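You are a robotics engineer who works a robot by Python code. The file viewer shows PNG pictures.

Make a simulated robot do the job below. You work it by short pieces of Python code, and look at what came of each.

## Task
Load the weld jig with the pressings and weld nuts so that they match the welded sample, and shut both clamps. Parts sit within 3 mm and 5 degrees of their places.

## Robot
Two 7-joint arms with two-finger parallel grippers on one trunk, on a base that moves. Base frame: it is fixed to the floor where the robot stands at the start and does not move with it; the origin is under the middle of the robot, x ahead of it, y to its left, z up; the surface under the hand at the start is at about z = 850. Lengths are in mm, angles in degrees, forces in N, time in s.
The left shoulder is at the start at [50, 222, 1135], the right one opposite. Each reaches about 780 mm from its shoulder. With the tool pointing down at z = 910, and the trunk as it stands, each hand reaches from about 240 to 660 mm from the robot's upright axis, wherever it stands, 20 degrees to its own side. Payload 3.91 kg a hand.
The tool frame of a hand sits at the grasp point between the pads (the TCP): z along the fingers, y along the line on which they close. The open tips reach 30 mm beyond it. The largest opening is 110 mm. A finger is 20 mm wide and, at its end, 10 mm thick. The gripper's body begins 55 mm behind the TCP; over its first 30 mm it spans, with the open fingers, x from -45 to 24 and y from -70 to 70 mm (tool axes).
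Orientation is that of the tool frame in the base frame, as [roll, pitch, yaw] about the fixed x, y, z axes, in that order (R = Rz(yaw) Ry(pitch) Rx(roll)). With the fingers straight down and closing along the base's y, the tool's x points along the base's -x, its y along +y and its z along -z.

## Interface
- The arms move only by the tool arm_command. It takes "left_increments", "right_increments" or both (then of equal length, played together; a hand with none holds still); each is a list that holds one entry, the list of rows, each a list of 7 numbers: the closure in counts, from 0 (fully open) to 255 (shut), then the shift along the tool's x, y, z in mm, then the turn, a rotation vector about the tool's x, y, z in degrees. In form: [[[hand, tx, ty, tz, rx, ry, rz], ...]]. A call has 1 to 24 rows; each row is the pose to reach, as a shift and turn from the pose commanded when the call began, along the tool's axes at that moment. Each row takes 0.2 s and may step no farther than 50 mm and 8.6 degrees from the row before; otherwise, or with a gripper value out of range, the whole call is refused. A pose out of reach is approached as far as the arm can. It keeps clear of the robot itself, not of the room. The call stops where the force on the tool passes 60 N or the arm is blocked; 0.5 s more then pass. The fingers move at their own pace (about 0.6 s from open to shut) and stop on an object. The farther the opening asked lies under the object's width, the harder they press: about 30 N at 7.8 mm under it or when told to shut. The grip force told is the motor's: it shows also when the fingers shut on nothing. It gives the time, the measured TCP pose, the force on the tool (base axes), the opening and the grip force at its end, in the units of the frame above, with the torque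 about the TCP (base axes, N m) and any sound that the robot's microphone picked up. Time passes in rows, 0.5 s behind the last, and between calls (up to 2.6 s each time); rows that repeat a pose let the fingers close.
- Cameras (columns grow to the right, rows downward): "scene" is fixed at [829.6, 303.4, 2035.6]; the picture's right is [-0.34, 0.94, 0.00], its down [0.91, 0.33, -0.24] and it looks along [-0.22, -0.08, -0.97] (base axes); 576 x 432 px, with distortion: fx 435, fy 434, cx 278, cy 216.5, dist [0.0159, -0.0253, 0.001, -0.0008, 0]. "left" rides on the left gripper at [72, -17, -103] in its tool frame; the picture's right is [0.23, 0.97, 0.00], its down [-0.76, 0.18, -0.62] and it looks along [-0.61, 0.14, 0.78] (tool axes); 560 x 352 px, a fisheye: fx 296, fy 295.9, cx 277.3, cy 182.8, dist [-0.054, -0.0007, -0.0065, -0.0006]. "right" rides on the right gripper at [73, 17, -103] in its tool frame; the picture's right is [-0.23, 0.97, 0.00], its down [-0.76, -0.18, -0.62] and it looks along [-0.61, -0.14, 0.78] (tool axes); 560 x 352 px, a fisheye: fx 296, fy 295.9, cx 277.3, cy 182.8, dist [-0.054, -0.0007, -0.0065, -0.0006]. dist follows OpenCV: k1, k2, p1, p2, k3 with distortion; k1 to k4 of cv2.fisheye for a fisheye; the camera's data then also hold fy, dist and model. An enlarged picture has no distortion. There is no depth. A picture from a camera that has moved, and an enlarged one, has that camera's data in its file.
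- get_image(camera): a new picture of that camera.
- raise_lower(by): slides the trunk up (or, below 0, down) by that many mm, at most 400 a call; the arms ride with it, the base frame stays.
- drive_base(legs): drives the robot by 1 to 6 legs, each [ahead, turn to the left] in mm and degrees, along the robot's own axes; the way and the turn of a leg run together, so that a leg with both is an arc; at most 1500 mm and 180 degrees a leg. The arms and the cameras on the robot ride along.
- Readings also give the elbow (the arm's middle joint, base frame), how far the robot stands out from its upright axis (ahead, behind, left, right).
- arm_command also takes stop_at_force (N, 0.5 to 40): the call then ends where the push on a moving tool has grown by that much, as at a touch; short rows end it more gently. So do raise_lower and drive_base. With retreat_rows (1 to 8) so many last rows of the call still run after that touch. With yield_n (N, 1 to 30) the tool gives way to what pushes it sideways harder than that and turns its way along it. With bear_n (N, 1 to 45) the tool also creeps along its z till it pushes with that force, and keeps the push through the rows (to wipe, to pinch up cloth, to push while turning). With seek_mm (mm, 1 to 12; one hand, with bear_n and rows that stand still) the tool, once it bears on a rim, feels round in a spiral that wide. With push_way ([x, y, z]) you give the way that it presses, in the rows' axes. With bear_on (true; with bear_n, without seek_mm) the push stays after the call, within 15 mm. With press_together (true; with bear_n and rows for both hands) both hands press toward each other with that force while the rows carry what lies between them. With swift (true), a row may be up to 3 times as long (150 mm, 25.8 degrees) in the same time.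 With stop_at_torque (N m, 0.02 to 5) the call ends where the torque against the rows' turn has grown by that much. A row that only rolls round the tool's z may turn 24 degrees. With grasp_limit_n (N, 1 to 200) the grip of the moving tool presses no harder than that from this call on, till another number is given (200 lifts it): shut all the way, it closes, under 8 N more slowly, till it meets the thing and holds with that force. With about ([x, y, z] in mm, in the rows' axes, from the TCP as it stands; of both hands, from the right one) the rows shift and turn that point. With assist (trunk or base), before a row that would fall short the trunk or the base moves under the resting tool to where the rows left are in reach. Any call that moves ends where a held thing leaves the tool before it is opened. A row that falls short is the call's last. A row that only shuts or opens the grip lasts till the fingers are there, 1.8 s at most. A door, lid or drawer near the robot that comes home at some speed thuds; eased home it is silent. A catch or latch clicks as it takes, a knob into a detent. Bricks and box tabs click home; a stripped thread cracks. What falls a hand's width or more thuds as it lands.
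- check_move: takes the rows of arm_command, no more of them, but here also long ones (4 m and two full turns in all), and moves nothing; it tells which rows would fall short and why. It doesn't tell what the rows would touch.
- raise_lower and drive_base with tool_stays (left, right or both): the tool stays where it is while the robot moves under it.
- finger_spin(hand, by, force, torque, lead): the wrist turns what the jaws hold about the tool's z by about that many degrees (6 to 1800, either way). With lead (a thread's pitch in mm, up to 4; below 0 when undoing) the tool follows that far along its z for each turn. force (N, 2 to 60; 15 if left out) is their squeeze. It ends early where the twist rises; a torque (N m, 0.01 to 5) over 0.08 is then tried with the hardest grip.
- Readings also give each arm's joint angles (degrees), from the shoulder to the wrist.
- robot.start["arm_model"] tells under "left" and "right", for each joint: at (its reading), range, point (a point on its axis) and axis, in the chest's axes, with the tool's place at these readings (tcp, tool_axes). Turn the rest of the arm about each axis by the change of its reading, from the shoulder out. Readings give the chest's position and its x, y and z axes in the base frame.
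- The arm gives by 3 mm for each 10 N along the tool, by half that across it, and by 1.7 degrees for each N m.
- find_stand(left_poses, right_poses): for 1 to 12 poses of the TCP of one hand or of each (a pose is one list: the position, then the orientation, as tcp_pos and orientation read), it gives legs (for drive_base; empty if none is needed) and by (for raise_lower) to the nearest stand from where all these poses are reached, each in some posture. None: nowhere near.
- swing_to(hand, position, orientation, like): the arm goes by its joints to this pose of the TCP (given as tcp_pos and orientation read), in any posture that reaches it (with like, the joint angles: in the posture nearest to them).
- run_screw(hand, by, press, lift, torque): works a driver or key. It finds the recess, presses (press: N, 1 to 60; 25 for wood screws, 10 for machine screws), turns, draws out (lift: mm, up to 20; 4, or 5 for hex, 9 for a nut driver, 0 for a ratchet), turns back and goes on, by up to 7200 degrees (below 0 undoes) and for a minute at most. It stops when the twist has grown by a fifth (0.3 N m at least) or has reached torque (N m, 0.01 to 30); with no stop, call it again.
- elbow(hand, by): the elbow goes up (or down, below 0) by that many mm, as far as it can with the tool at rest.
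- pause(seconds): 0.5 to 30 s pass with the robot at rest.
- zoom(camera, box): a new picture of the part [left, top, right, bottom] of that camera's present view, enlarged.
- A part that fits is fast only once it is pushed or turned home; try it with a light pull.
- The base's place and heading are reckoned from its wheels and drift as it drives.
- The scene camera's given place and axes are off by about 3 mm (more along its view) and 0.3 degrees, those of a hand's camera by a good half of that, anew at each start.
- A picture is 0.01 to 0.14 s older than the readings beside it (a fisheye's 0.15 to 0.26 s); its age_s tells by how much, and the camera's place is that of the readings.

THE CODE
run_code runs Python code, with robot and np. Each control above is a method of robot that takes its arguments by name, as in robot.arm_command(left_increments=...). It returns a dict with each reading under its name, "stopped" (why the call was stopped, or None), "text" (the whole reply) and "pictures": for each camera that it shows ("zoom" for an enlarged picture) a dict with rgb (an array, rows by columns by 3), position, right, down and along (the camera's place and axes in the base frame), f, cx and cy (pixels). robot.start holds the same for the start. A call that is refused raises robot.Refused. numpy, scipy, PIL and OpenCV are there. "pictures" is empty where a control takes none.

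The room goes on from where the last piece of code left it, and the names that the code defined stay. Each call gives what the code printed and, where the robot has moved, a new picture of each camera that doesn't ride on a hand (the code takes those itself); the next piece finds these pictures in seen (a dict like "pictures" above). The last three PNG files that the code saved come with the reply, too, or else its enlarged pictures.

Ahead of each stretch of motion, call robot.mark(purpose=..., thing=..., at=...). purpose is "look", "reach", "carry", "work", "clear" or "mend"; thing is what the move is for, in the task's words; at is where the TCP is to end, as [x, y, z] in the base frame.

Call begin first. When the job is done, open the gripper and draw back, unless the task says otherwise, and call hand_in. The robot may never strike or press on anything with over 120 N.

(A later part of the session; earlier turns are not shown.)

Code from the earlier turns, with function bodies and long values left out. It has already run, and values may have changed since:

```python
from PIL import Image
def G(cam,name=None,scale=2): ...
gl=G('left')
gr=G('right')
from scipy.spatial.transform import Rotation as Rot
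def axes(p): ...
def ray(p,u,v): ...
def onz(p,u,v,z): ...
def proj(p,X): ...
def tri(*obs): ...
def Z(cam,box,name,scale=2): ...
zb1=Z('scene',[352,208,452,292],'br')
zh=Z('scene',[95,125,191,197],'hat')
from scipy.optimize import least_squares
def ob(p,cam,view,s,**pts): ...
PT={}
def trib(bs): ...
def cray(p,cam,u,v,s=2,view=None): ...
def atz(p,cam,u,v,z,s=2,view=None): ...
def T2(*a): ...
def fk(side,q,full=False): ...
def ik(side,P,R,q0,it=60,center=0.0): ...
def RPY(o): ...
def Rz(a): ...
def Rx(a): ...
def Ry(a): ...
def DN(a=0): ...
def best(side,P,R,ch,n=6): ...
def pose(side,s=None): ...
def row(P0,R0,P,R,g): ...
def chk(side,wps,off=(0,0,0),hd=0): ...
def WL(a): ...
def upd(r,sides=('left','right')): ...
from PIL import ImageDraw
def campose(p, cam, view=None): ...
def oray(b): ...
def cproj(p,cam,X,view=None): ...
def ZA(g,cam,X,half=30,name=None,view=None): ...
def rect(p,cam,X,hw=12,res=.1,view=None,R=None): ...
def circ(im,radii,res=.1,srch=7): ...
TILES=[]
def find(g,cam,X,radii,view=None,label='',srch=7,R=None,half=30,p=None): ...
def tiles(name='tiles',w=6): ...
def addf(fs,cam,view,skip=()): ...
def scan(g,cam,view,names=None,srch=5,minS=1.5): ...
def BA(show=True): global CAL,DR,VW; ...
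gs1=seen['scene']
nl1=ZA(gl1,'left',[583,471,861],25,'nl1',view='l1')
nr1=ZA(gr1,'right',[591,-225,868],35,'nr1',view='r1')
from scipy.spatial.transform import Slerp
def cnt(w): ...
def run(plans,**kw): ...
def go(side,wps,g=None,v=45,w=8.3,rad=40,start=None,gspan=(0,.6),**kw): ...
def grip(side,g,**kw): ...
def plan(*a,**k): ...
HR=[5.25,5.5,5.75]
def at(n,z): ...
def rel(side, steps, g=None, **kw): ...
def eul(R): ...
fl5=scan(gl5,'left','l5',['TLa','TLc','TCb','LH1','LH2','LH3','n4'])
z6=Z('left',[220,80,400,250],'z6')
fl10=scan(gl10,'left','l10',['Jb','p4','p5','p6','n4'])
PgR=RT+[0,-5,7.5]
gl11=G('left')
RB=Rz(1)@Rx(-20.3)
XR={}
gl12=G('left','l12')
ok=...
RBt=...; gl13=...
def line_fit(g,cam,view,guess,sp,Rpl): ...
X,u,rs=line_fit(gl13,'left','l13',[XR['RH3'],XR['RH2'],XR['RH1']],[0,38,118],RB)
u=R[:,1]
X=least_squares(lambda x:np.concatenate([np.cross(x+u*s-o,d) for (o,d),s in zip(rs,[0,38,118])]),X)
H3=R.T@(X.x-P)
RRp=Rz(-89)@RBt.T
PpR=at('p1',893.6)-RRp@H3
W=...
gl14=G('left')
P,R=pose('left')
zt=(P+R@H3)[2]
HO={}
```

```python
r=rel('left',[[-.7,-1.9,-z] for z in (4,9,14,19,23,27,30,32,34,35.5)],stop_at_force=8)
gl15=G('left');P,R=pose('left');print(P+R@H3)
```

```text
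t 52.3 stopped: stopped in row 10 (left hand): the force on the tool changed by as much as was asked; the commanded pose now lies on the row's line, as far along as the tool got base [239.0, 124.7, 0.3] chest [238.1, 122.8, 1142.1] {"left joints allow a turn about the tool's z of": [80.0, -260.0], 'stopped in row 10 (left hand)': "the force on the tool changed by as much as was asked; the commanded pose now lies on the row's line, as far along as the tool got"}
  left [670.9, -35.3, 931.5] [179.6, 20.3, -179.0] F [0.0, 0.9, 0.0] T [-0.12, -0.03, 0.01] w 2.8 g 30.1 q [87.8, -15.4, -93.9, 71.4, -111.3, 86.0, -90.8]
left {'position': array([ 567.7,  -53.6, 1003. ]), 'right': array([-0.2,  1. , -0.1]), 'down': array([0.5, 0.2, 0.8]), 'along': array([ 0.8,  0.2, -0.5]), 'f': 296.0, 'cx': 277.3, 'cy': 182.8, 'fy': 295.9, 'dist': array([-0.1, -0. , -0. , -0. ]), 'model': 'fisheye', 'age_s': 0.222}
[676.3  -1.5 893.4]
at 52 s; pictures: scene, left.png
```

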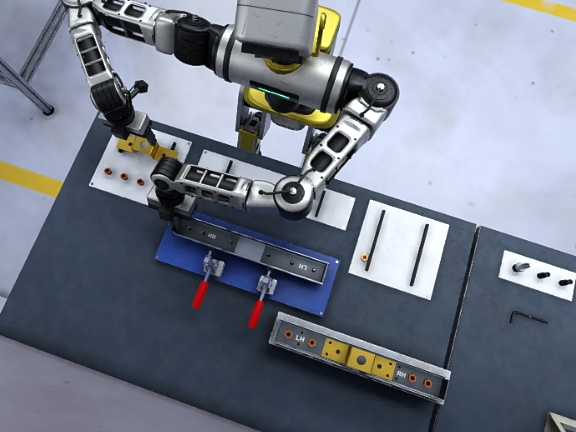

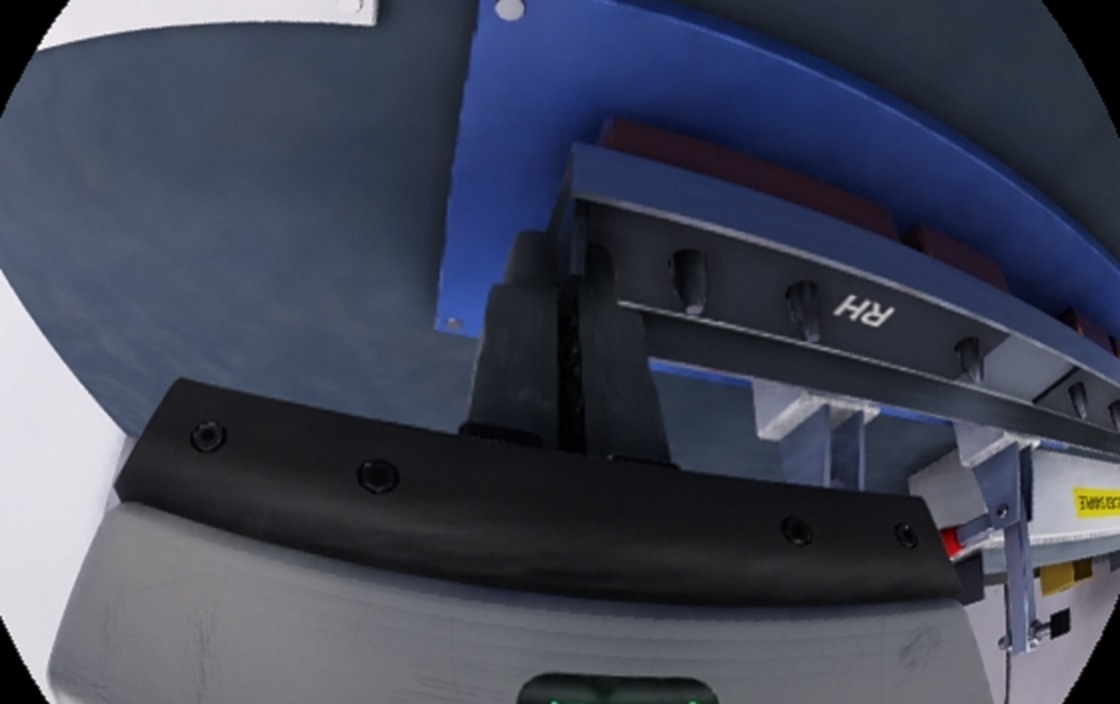

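```python
def top(p,cam,X,view,hw=24,res=.08,label=''):
    im,uv=rect(p,cam,X,hw,res,view);t=Image.fromarray(im);d=ImageDraw.Draw(t);n=im.shape[0]
    for k in range(-int(hw//5)*5,int(hw)+1,5):
        c=(k+hw)/res;d.line([c,0,c,8],fill=(0,255,0));d.line([0,c,8,c],fill=(0,255,0));d.text((c+2,8),str(k),fill=(255,0,255));d.text((10,c-4),str(k),fill=(255,0,255))
    d.line([n/2-6,n/2,n/2+6,n/2],fill=(0,255,0));d.line([n/2,n/2-6,n/2,n/2+6],fill=(0,255,0));d.text((30,30),label,fill=(255,0,0));return np.array(t)
print(PT['n4'])
Image.fromarray(np.hstack([top(fl5['n4']['p'],'left',PT['n4'],'l5'),top(nl1,'left',PT['n4'],'l1')])).save('n4.png')
Image.fromarray(fl10['n4']['p']['rgb']).resize((1120,1120),Image.BICUBIC).save('n4b.png')
def camtool(cam):
    g,s=(gl,robot.start) if cam=='left' else (gr,robot.start)
    sg=-1 if cam=='left' else 1
    return np.array([72.5,17*sg,-103.]),axes(g)@RPY(s[cam+'_orientation'])
def tray_(p,cam,u,v,s=2):
    o,M=camtool(cam);q=dict(p);q.update(position=o,right=M[0],down=M[1],along=M[2]);return cray(q,cam,u,v,s)
def onx(p,cam,u,v,x=10,ax=0):
    o,d=tray_(p,cam,u,v);return o+d*(x-o[ax])/d[ax]
for uv in [(347,311),(400,322),(270,293),(215,345),(195,447),(163,450),(92,838),(510,375),(524,508),(587,535),(676,955)]: print(uv,onx(z6,'left',*uv))
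```

```text
[584.4 469.9 860.6]
(347, 311) [10.  -2.6 29.4]
(400, 322) [10.   2.2 29.5]
(270, 293) [10.  -9.4 29.7]
(215, 345) [ 10.  -13.5  18.3]
(195, 447) [ 10.  -14.1   2.1]
(163, 450) [ 10.  -16.3   0.8]
(92, 838) [ 10.  -16.8 -39.2]
(510, 375) [10.  11.7 23.9]
(524, 508) [10.  11.   2.8]
(587, 535) [10.  15.7  0.7]
(676, 955) [ 10.   15.7 -40.9]
at 52 s; pictures: n4.png, n4b.png
```

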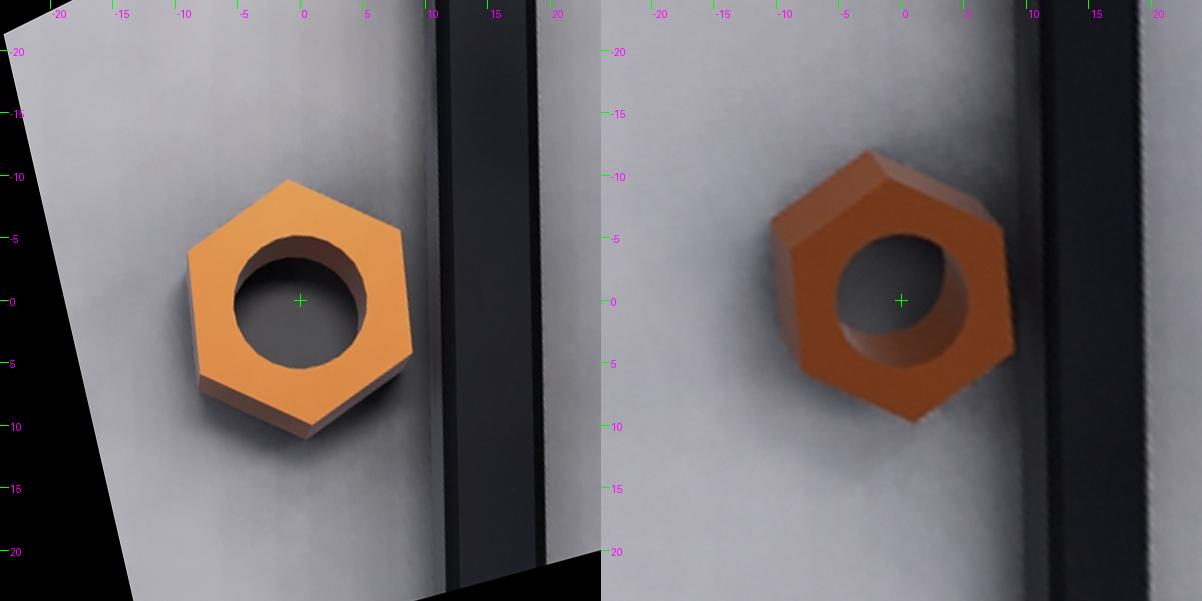

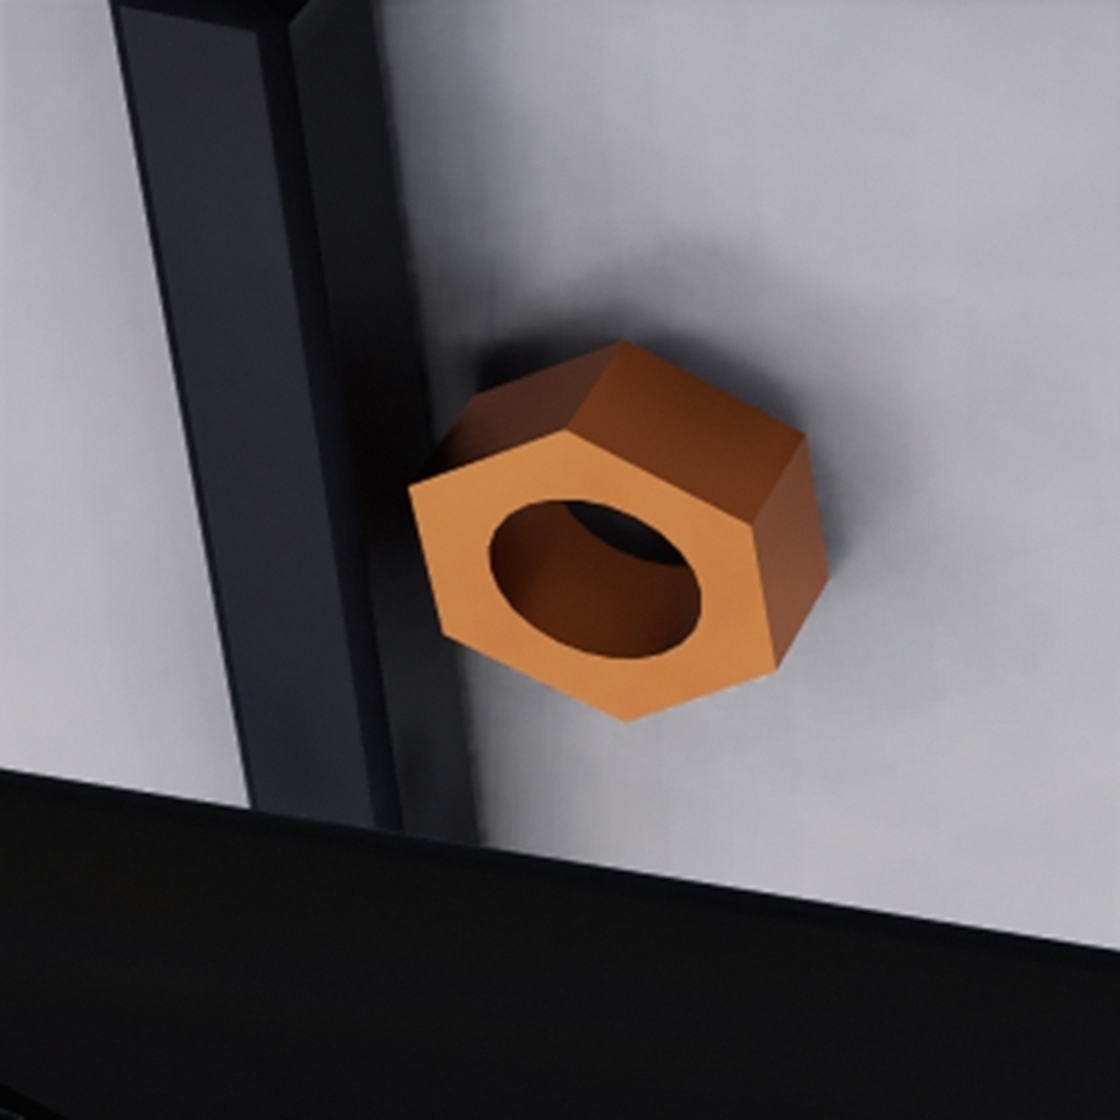

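```python
RN4=DN(69);PN4=at('n4',884)+RN4@[7.5,-.5,0]
robot.mark(purpose='clear',thing='RH pressing',at=[660,-35,985])
r=grip('left',cnt(14))
P,R=pose('left')
W=[(P+[-14,0,62],R),([620,250,1000],DN(35)@Ry(-8)),(PN4+[0,-10,85],RN4),(PN4+[0,0,24],RN4)]
t=chk('left',W);print(t)
robot.mark(purpose='reach',thing='weld nut',at=PN4.tolist())
r=go('left',W,g=cnt(22.5),gspan=(.3,.7),rad=[22,80,35],v=48)
gl16=G('left');gr16=G('right')
fl16=scan(gl16,'left','l16',['n4','TLd']);fr16=scan(gr16,'right','r16',['h1','h2','TRa','TRd','n3']);tiles()
```

```text
t 53.2 stopped: None base [239.0, 124.7, 0.3] chest [238.2, 122.7, 1142.1] {'left_mean force': [-0.16, 0.3, 0.17], 'right_mean force': [0.12, -0.26, 0.01], "left joints allow a turn about the tool's z of": [80.0, -260.0]}
  left [670.9, -35.2, 931.4] [179.6, 20.3, -179.0] F [0.5, 0.0, -0.4] T [-0.01, 0.0, 0.03] w 13.7 g 0.1 q [87.8, -15.3, -93.9, 71.4, -111.3, 86.0, -90.8]
every row is in reach
rows 17
t 56.9 stopped: None base [239.0, 124.7, 0.3] chest [238.2, 122.7, 1142.6] {"left joints allow a turn about the tool's z of": [100.0, -240.0]}
  left [582.9, 463.5, 905.7] [179.9, -0.5, -111.4] F [0.4, 0.0, -0.2] T [-0.01, -0.01, -0.02] w 21.0 g 0.1 q [74.8, 80.4, -83.2, 120.9, -96.0, 84.3, -70.7]
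left {'position': array([ 574.7,  391.6, 1009.7]), 'right': array([-1. ,  0.1,  0. ]), 'down': array([0.1, 0.8, 0.6]), 'along': array([ 0.1,  0.6, -0.8]), 'f': 296.0, 'cx': 277.3, 'cy': 182.8, 'fy': 295.9, 'dist': array([-0.1, -0. , -0. , -0. ]), 'model': 'fisheye', 'age_s': 0.239}
right {'position': array([ 423.9, -195.9, 1079.2]), 'right': array([0.2, 1. , 0. ]), 'down': array([ 0.8, -0.2,  0.6]), 'along': array([ 0.6, -0.1, -0.8]), 'f': 296.0, 'cx': 277.3, 'cy': 182.8, 'fy': 295.9, 'dist': array([-0.1, -0. , -0. , -0. ]), 'model': 'fisheye', 'age_s': 0.252}
l16 n4 [ 1.2 -0.2] 3.56 5.25 | l16 TLd [ 1.  -0.3] 2.75 4.0 | 
r16 h1 [ 0.5 -0.8] 5.76 5.5 | r16 h2 [ 0.4 -0.1] 5.02 5.5 | r16 TRa [-0.1 -1. ] 4.59 4.0 | r16 TRd [ 1.2 -1.2] 4.18 4.0 | r16 n3 [ 1.2 -0.3] 4.69 5.25 |
at 57 s; pictures: scene, left.png, right.png, tiles.png
```

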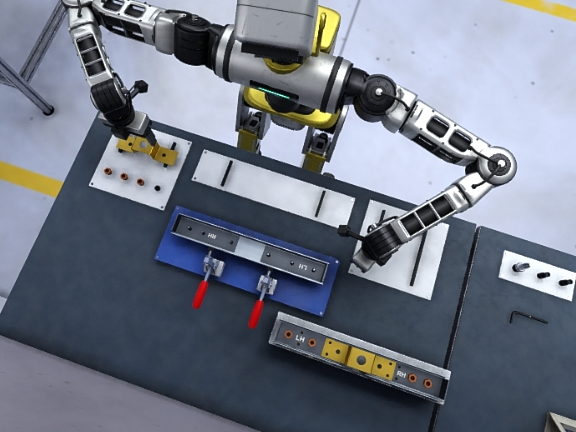

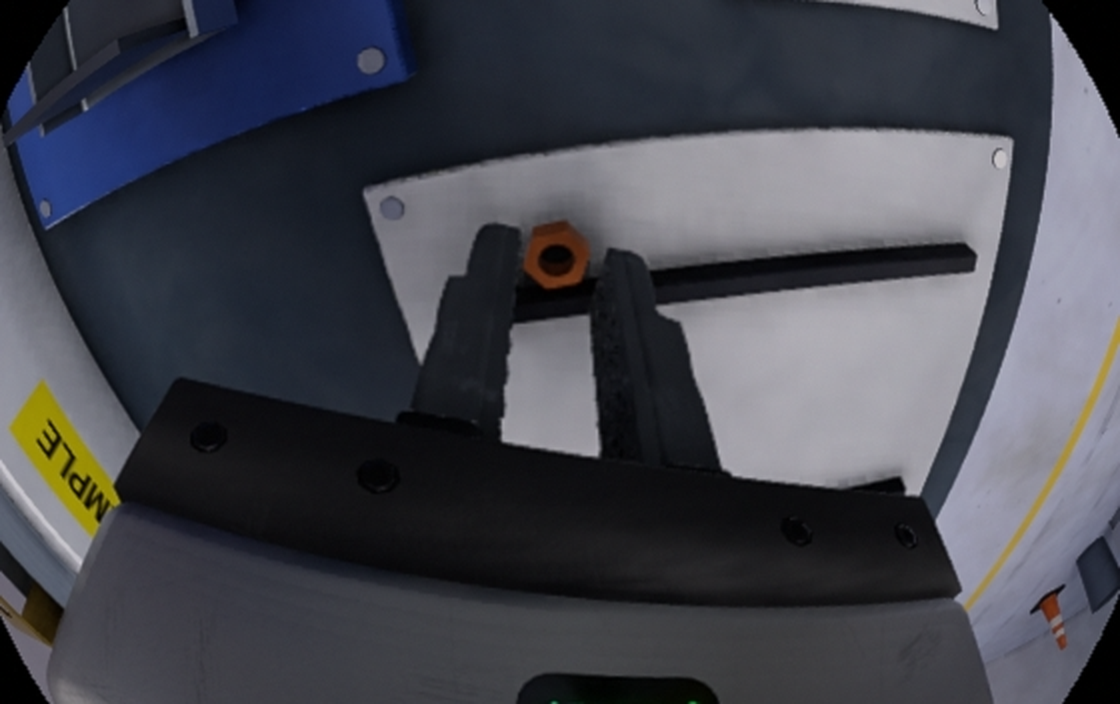

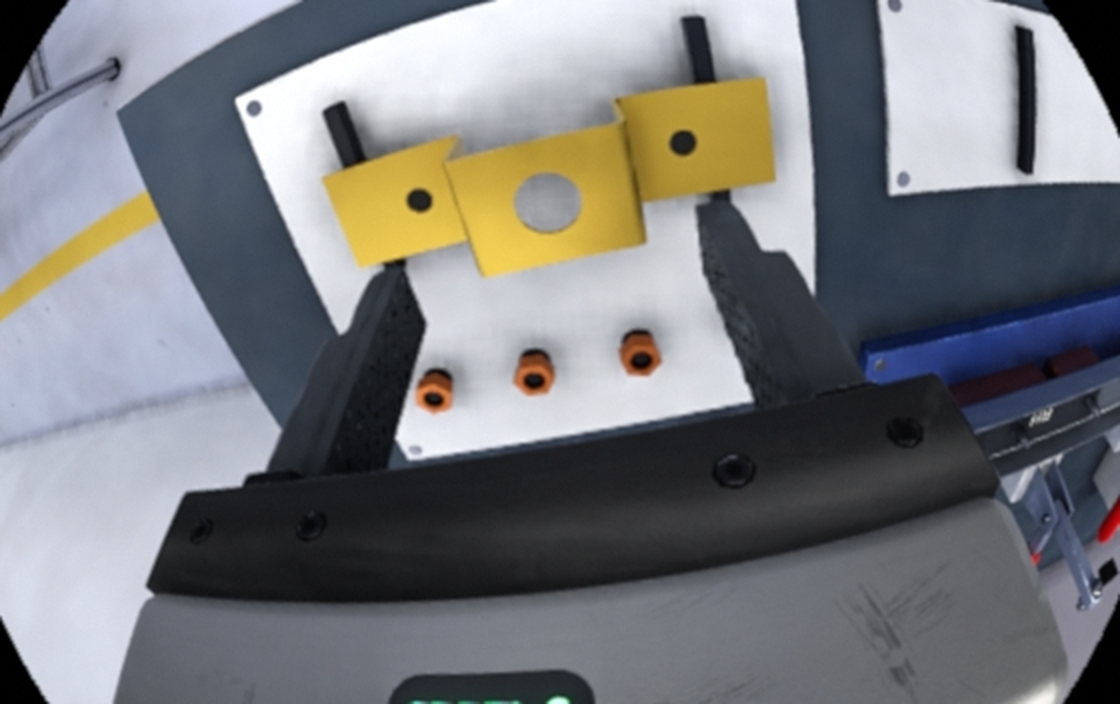

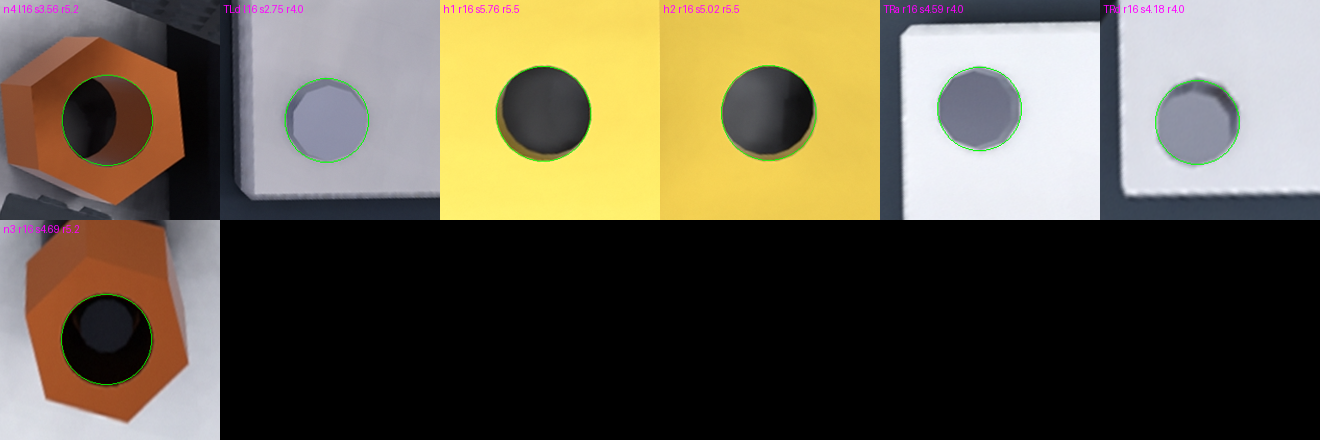

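```python
PT['n1']=atz(zh,'scene',144,549,PT['n3'][2]);PT['n2']=atz(zh,'scene',340,614,PT['n3'][2])
fr16=scan(gr16,'right','r16',['h1','h2','TRa','TRd','TCd','n1','n2','n3']);addf(fr16,'right','r16')
for n in ['n1','n2','n3']:
    f=find(None,'right',PT[n],[5.25,5.4],'r1',n,p=nr1);addf({n:f},'right','r1')
fl16=scan(gl16,'left','l16',['n4','TLd','Jb','Jc','TLa']);addf(fl16,'left','l16')
BA(['r16','l16','n1','n2','n3','n4','h1','h2']);TILES.clear()
Image.fromarray(np.hstack([top(fr16[n]['p'],'right',PT[n],'r16',hw=15,res=.07) for n in ['n1','n2','n3']])).save('nuts.png')
HC=(PT['h1']+PT['h2'])/2;PgH=np.r_[HC[:2],904]
robot.mark(purpose='reach',thing='hat pressing',at=PgH.tolist())
r=go('right',[(PgH,DN(1))])
gr17=G('right','r17');f=find(gr17,'right',np.r_[HC[:2],899.3],[11,11.5,12,12.5],'r17','hc');print(f['off'],f['s'],f['r'])
if np.linalg.norm(f['off'])<4 and f['s']>1.5:
    r=grip('right',255);gr18=G('right');fr18=scan(gr18,'right','r18',['h1','h2'])
tiles()
```

```text
r16 h1 [ 0.5 -0.8] 5.78 5.5 | r16 h2 [ 0.4 -0.1] 4.86 5.5 | r16 TRa [-0.1 -1. ] 4.54 4.0 | r16 TRd [ 1.2 -1.2] 4.3 4.0 | r16 TCd [0.7 0.5] 3.93 4.0 | r16 n1 [ 1.  -0.9] 5.18 5.25 | r16 n2 [ 1.2 -0.8] 5.06 5.25 | r16 n3 [ 1.2 -0.3] 4.34 5.25 | 
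l16 n4 [ 1.2 -0.2] 3.39 5.25 | l16 TLd [ 1.  -0.3] 2.86 4.0 | l16 Jb [ 0.9 -0.2] 3.74 3.6 | l16 Jc [ 0.3 -0.6] 3.15 3.6 | l16 TLa [1.2 0.5] 4.07 3.6 | 
rms 0.15 [('TLa', 's', 0.9), ('TCc', 'r0', 1.1), ('n4', 'r0', 0.8)] drift [1.18, -0.68, 0.0]
scene [0.72, -0.63, -2.27, 0.09, 0.24, 0.14]
left [-0.68, -0.42, -0.15, 0.05, 0.04, -0.03]
right [-0.07, 0.37, 1.1, -0.02, -0.03, 0.03]
l16 [0.67, 0.05, -0.26, 0.0, 0.04, -0.12]
r16 [0.22, -0.52, 0.64, 0.03, 0.01, -0.02]
h1 [ 498.9 -264.5  864.8]; h2 [ 497.2 -160.3  864.9]; n1 [ 595.8 -290.7  868.9]; n2 [ 594.9 -240.7  869.1]; n3 [ 594.1 -190.6  869.1]; n4 [584.6 469.8 860.8]; 
rows 5
t 58.3 stopped: None base [239.0, 124.7, 0.3] chest [238.2, 122.7, 1142.6] {"right joints allow a turn about the tool's z of": [310.0, -30.0]}
  right [498.8, -212.6, 904.3] [-180.0, 0.1, -179.1] F [-0.1, 0.4, 0.5] T [0.03, -0.05, 0.0] w 74.9 g 0.1 q [111.8, 96.2, -123.2, 138.7, -100.2, 84.2, -137.1]
right {'position': array([ 426.9, -197.6, 1008.2]), 'right': array([0.2, 1. , 0. ]), 'down': array([ 0.8, -0.2,  0.6]), 'along': array([ 0.6, -0.1, -0.8]), 'f': 296.0, 'cx': 277.3, 'cy': 182.8, 'fy': 295.9, 'dist': array([-0.1, -0. , -0. , -0. ]), 'model': 'fisheye', 'age_s': 0.247}
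[ 2.3 -1.4  0. ] 3.4649972915649414 11
t 59.4 stopped: None base [239.0, 124.7, 0.3] chest [238.2, 122.7, 1142.6] {'left_mean force': [-0.21, -0.12, -0.02], 'right_mean force': [0.26, -0.03, 0.04], "right joints allow a turn about the tool's z of": [310.0, -30.0]}
  right [498.9, -212.8, 904.5] [-179.9, 0.0, -179.1] F [0.2, 0.0, 0.1] T [-0.08, -0.03, -0.01] w 60.0 g 30.3 q [111.8, 96.1, -123.1, 138.6, -100.1, 84.2, -137.1]
right {'position': array([ 427.2, -197.7, 1008.5]), 'right': array([ 0.2,  1. , -0. ]), 'down': array([ 0.8, -0.2,  0.6]), 'along': array([ 0.6, -0.1, -0.8]), 'f': 296.0, 'cx': 277.3, 'cy': 182.8, 'fy': 295.9, 'dist': array([-0.1, -0. , -0. , -0. ]), 'model': 'fisheye', 'age_s': 0.243}
r18 h1 [ 2.2 -2.1] 3.91 5.5 | r18 h2 [ 2.5 -1.2] 4.52 5.5 |
at 59 s; pictures: scene, r17.png, right.png, tiles.png
```

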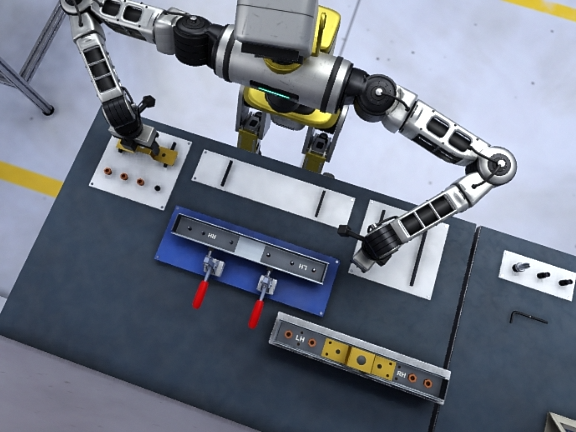

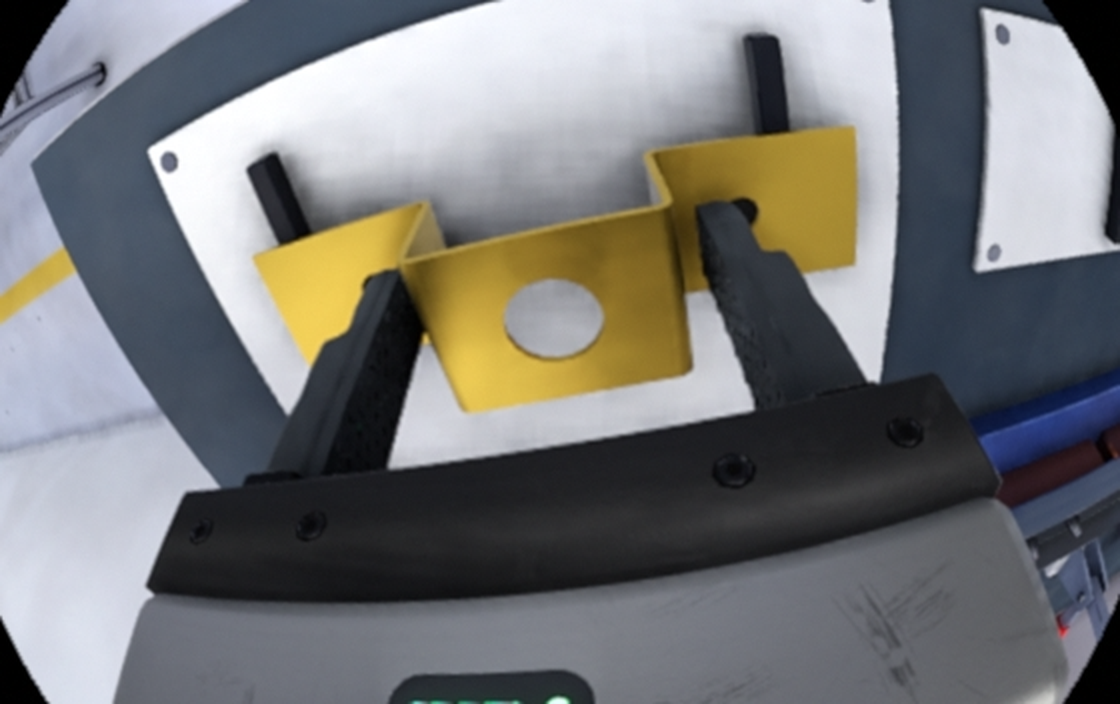

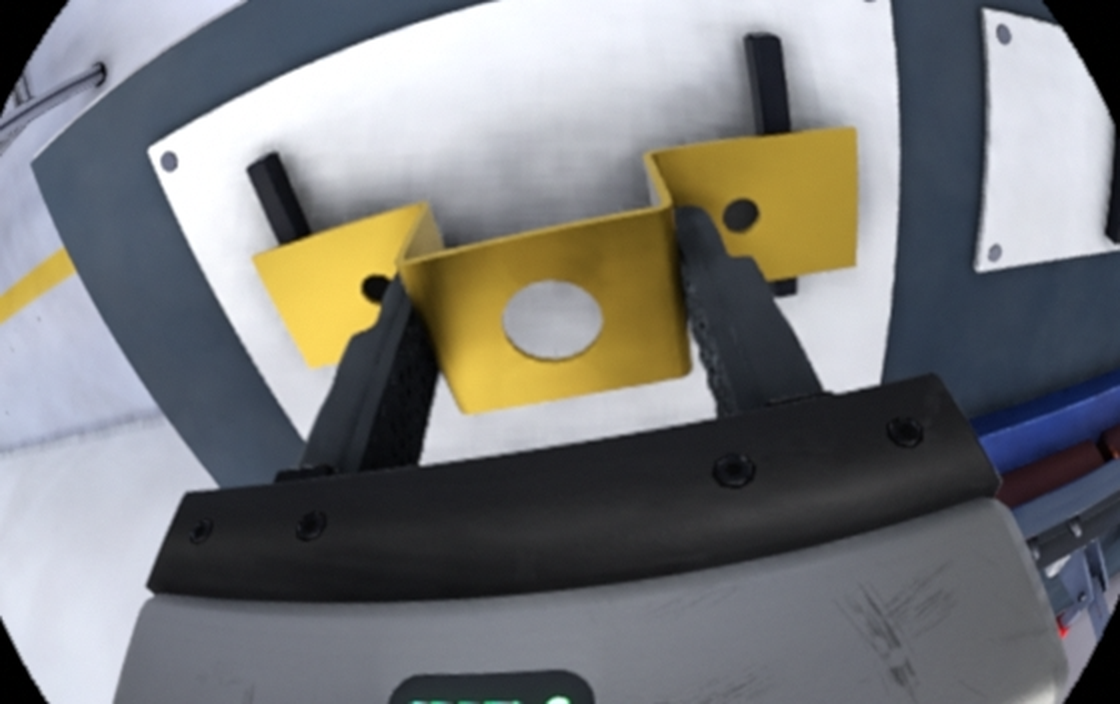

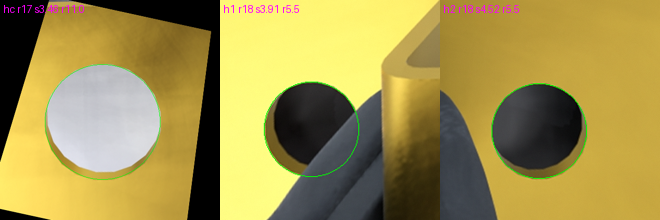

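```python
P,R=pose('right');HH={n:R.T@(fr18[n]['X']-P) for n in fr18};print(HH)
JC=(PT['p3']+PT['p4'])/2;PpH=np.r_[JC[0]-.5,JC[1],936]
robot.mark(purpose='carry',thing='hat pressing',at=PpH.tolist())
r=go('right',[(P+[0,0,95],R),(PpH+[-12,-30,75],DN(1)),(PpH+[0,0,28],DN(1))],rad=[55,35])
gr19=G('right')
fr19=scan(gr19,'right','r19',['p1','p2','p5','p6'])
P,R=pose('right');zt=(P+R@HH['h2'])[2];print(zt)
for n in ['p3','p4']:
    a=find(gs1,'scene',at(n,zt),HR,'s',n);b=find(gr19,'right',at(n,zt),HR,'r19',n)
    print(n,a['off'],round(a['s'],1),b['off'],round(b['s'],1))
tiles(w=8)
```

```text
{'h1': array([ -1.4, -53.8,  39.8]), 'h2': array([-1.5, 51.3, 39.5])}
rows 15
t 62.8 stopped: None base [239.0, 124.7, 0.3] chest [238.3, 122.7, 1141.7] {"right joints allow a turn about the tool's z of": [300.0, -60.0]}
  right [672.8, 171.6, 962.6] [-180.0, 0.0, -179.1] F [0.3, -0.9, -0.6] T [0.02, 0.0, -0.03] w 60.0 g 30.6 q [103.5, 3.6, -105.0, 81.6, -74.3, 78.4, -106.2]
right {'position': array([ 599.2,  186.9, 1067.3]), 'right': array([0.2, 1. , 0. ]), 'down': array([ 0.8, -0.2,  0.6]), 'along': array([ 0.6, -0.1, -0.8]), 'f': 296.0, 'cx': 277.3, 'cy': 182.8, 'fy': 295.9, 'dist': array([-0.1, -0. , -0. , -0. ]), 'model': 'fisheye', 'age_s': 0.231}
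r19 p1 [0.5 0.5] 6.6 2 | r19 p2 [0.5 0.3] 5.98 2 | r19 p5 [0.9 0.5] 4.99 2 | r19 p6 [0.9 0.8] 5.15 2 | 
923.0803300319639
p3 [ 1.9 -5.9  0. ] 1.2 [-0.6 -0.9  0. ] 3.7
p4 [-1.3 -0.2  0. ] 4.8 [-0.2  0.2  0. ] 4.6
at 63 s; pictures: scene, right.png, tiles.png
```

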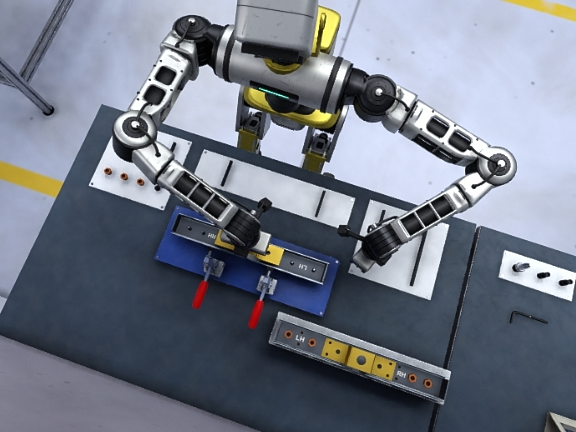

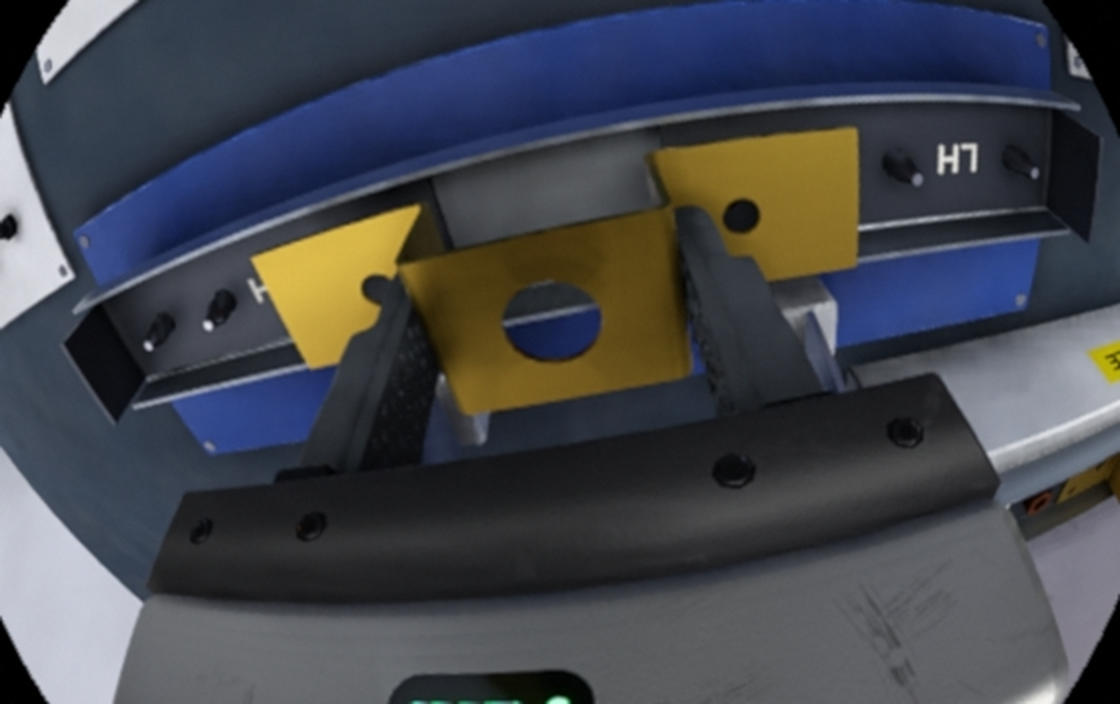

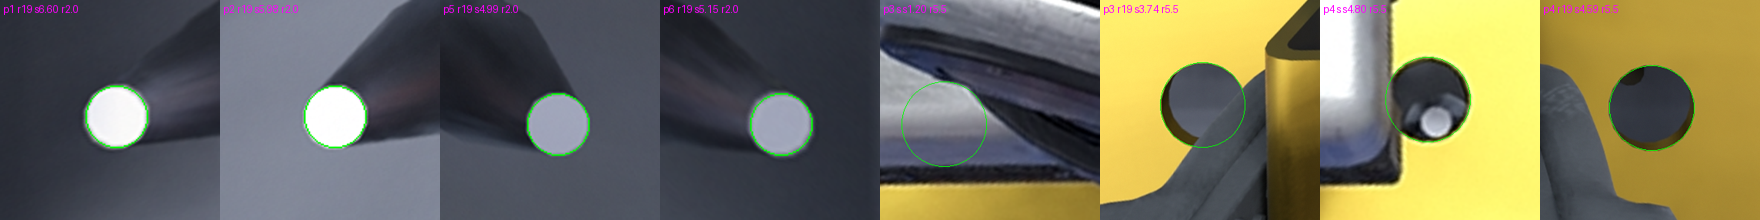

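```python
addf(fr19,'right','r19')
r=rel('right',[[1.4,.5,-z] for z in (4,9,14,19,23,26,28,30,31.5)],stop_at_force=8)
gr20=G('right');P,R=pose('right');print(P+R@HH['h2'])
Image.open('nuts.png').save('nuts2.png')
```

```text
t 64.9 stopped: None base [239.0, 124.7, 0.3] chest [238.0, 122.7, 1141.7] {"right joints allow a turn about the tool's z of": [300.0, -60.0]}
  right [672.9, 173.3, 934.5] [-179.8, 0.1, -179.2] F [0.0, 0.5, 2.7] T [-0.22, -0.06, 0.02] w 60.0 g 30.3 q [100.7, 2.8, -106.9, 81.0, -76.7, 76.1, -105.9]
right {'position': array([ 600.9,  187. , 1038.7]), 'right': array([ 0.2,  1. , -0. ]), 'down': array([ 0.8, -0.2,  0.6]), 'along': array([ 0.6, -0.1, -0.8]), 'f': 296.0, 'cx': 277.3, 'cy': 182.8, 'fy': 295.9, 'dist': array([-0.1, -0. , -0. , -0. ]), 'model': 'fisheye', 'age_s': 0.257}
[673.8 224.4 894.8]
at 65 s; pictures: scene, right.png, nuts2.png
```

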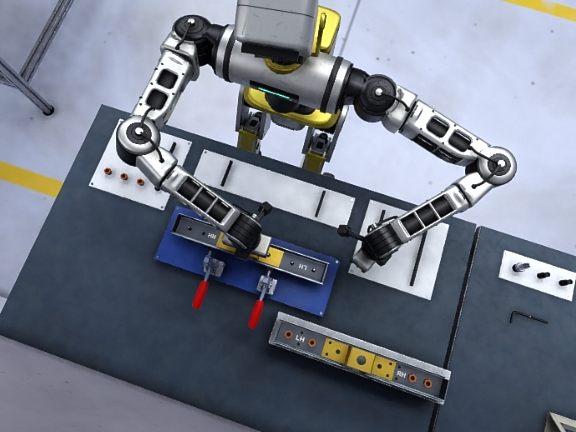

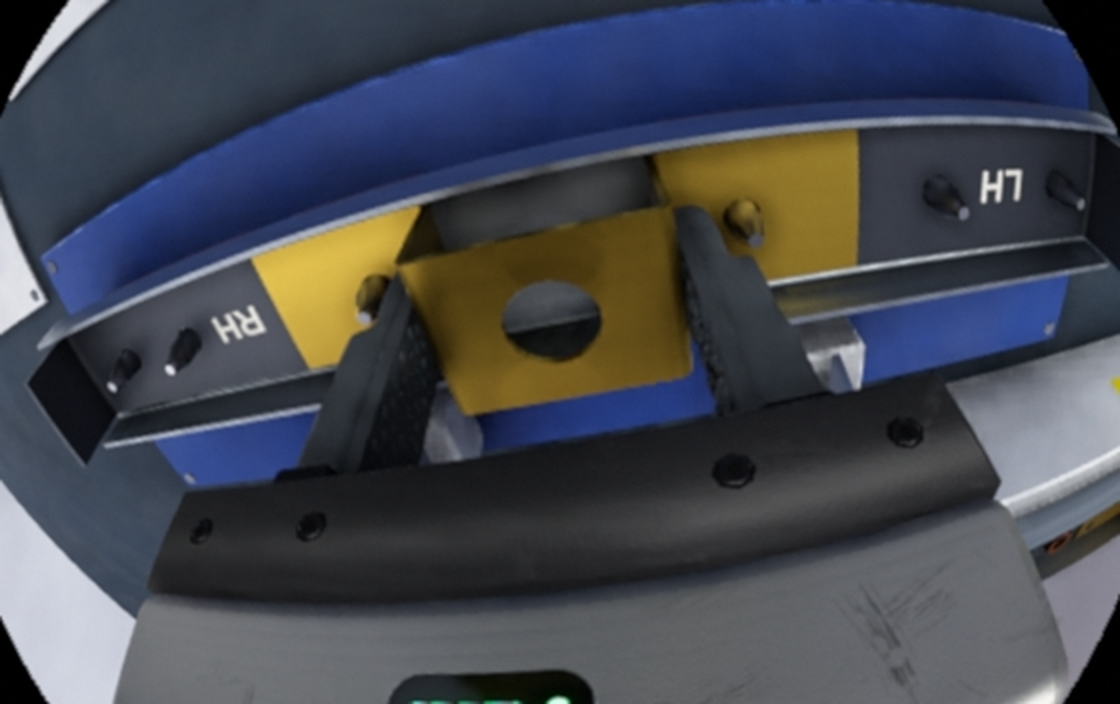

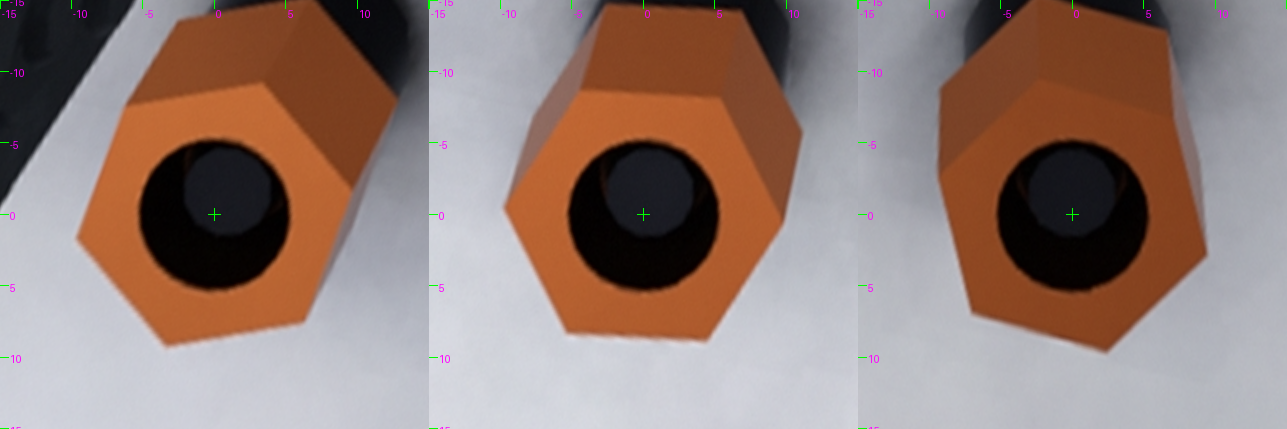

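```python
NA={'n1':-19.8,'n2':-32.8,'n3':14}
def to_nut(n):
    P,R=pose('right');Pn=at(n,892.5);Rn=DN(NA[n])
    return [(np.r_[P[:2],1000],R),(Pn+[5,25,90],Rn),(Pn+[0,0,45],Rn),(Pn,Rn)]
def nut_in_hand(g,side,z=None,X=None,view=None):
    P,R=pose(side);f=find(g,side,X,[5.2,5.35,5.5],view,'nut',srch=5)
    o,M=camtool(side);Rc=axes(g).T@M;Pc=g['position']-Rc@o      # the hand's pose that goes with this picture
    return Rc.T@(f['X']-Pc),f
W=to_nut('n3');t=chk('right',W);print(t)
if 'every row' in t:
    robot.mark(purpose='clear',thing='hat pressing',at=W[0][0].tolist())
    r=grip('right',cnt(68))
    robot.mark(purpose='reach',thing='weld nut',at=W[-1][0].tolist())
    r=go('right',W,g=cnt(28),gspan=(.3,.65),rad=[30,45,20],v=48)
    gr21=G('right');h,f=nut_in_hand(gr21,'right',X=PT['n3']);print(h,f['off'],f['s'])
    gl21=G('left');h,f=nut_in_hand(gl21,'left',X=PT['n4']);print(h,f['off'],f['s']);TILES.clear()
    Z('scene',[160,200,350,320],'jig')
```

```text
every row is in reach
t 65.5 stopped: None base [239.0, 124.7, 0.3] chest [238.3, 122.8, 1141.6] {'left_mean force': [-0.36, 0.02, 0.23], 'right_mean force': [-0.32, 0.06, 1.9], "right joints allow a turn about the tool's z of": [300.0, -60.0]}
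  right [673.4, 170.8, 931.5] [179.8, -0.1, -179.1] F [-0.6, -0.3, 0.0] T [0.0, 0.0, -0.02] w 68.6 g 0.1 q [100.3, 3.1, -106.9, 81.1, -76.8, 75.6, -106.0]
rows 14
t 68.7 stopped: None base [239.0, 124.7, 0.3] chest [237.5, 126.1, 1140.4] {"right joints allow a turn about the tool's z of": [320.0, -20.0]}
  right [593.9, -190.1, 892.3] [-179.9, 0.0, -166.0] F [0.4, -0.1, -0.5] T [0.03, 0.0, -0.01] w 28.1 g 0.0 q [105.7, 73.2, -119.7, 120.5, -93.7, 75.2, -147.3]
right {'position': array([ 520.3, -192.2,  996.8]), 'right': array([-0.,  1., -0.]), 'down': array([0.8, 0. , 0.6]), 'along': array([ 0.6,  0. , -0.8]), 'f': 296.0, 'cx': 277.3, 'cy': 182.8, 'fy': 295.9, 'dist': array([-0.1, -0. , -0. , -0. ]), 'model': 'fisheye', 'age_s': 0.26}
[ 0.8  0.1 24.5] [-0.5 -1.2  0. ] 5.301148414611816
left {'position': array([ 574.7,  391.5, 1010. ]), 'right': array([-1. ,  0.1,  0. ]), 'down': array([0.1, 0.8, 0.6]), 'along': array([ 0.1,  0.6, -0.8]), 'f': 296.0, 'cx': 277.3, 'cy': 182.8, 'fy': 295.9, 'dist': array([-0.1, -0. , -0. , -0. ]), 'model': 'fisheye', 'age_s': 0.214}
[-6.2  2.2 45.6] [0.6 1.  0. ] 3.4644181728363037
at 69 s; pictures: scene, right.png, left.png, jig.png
```

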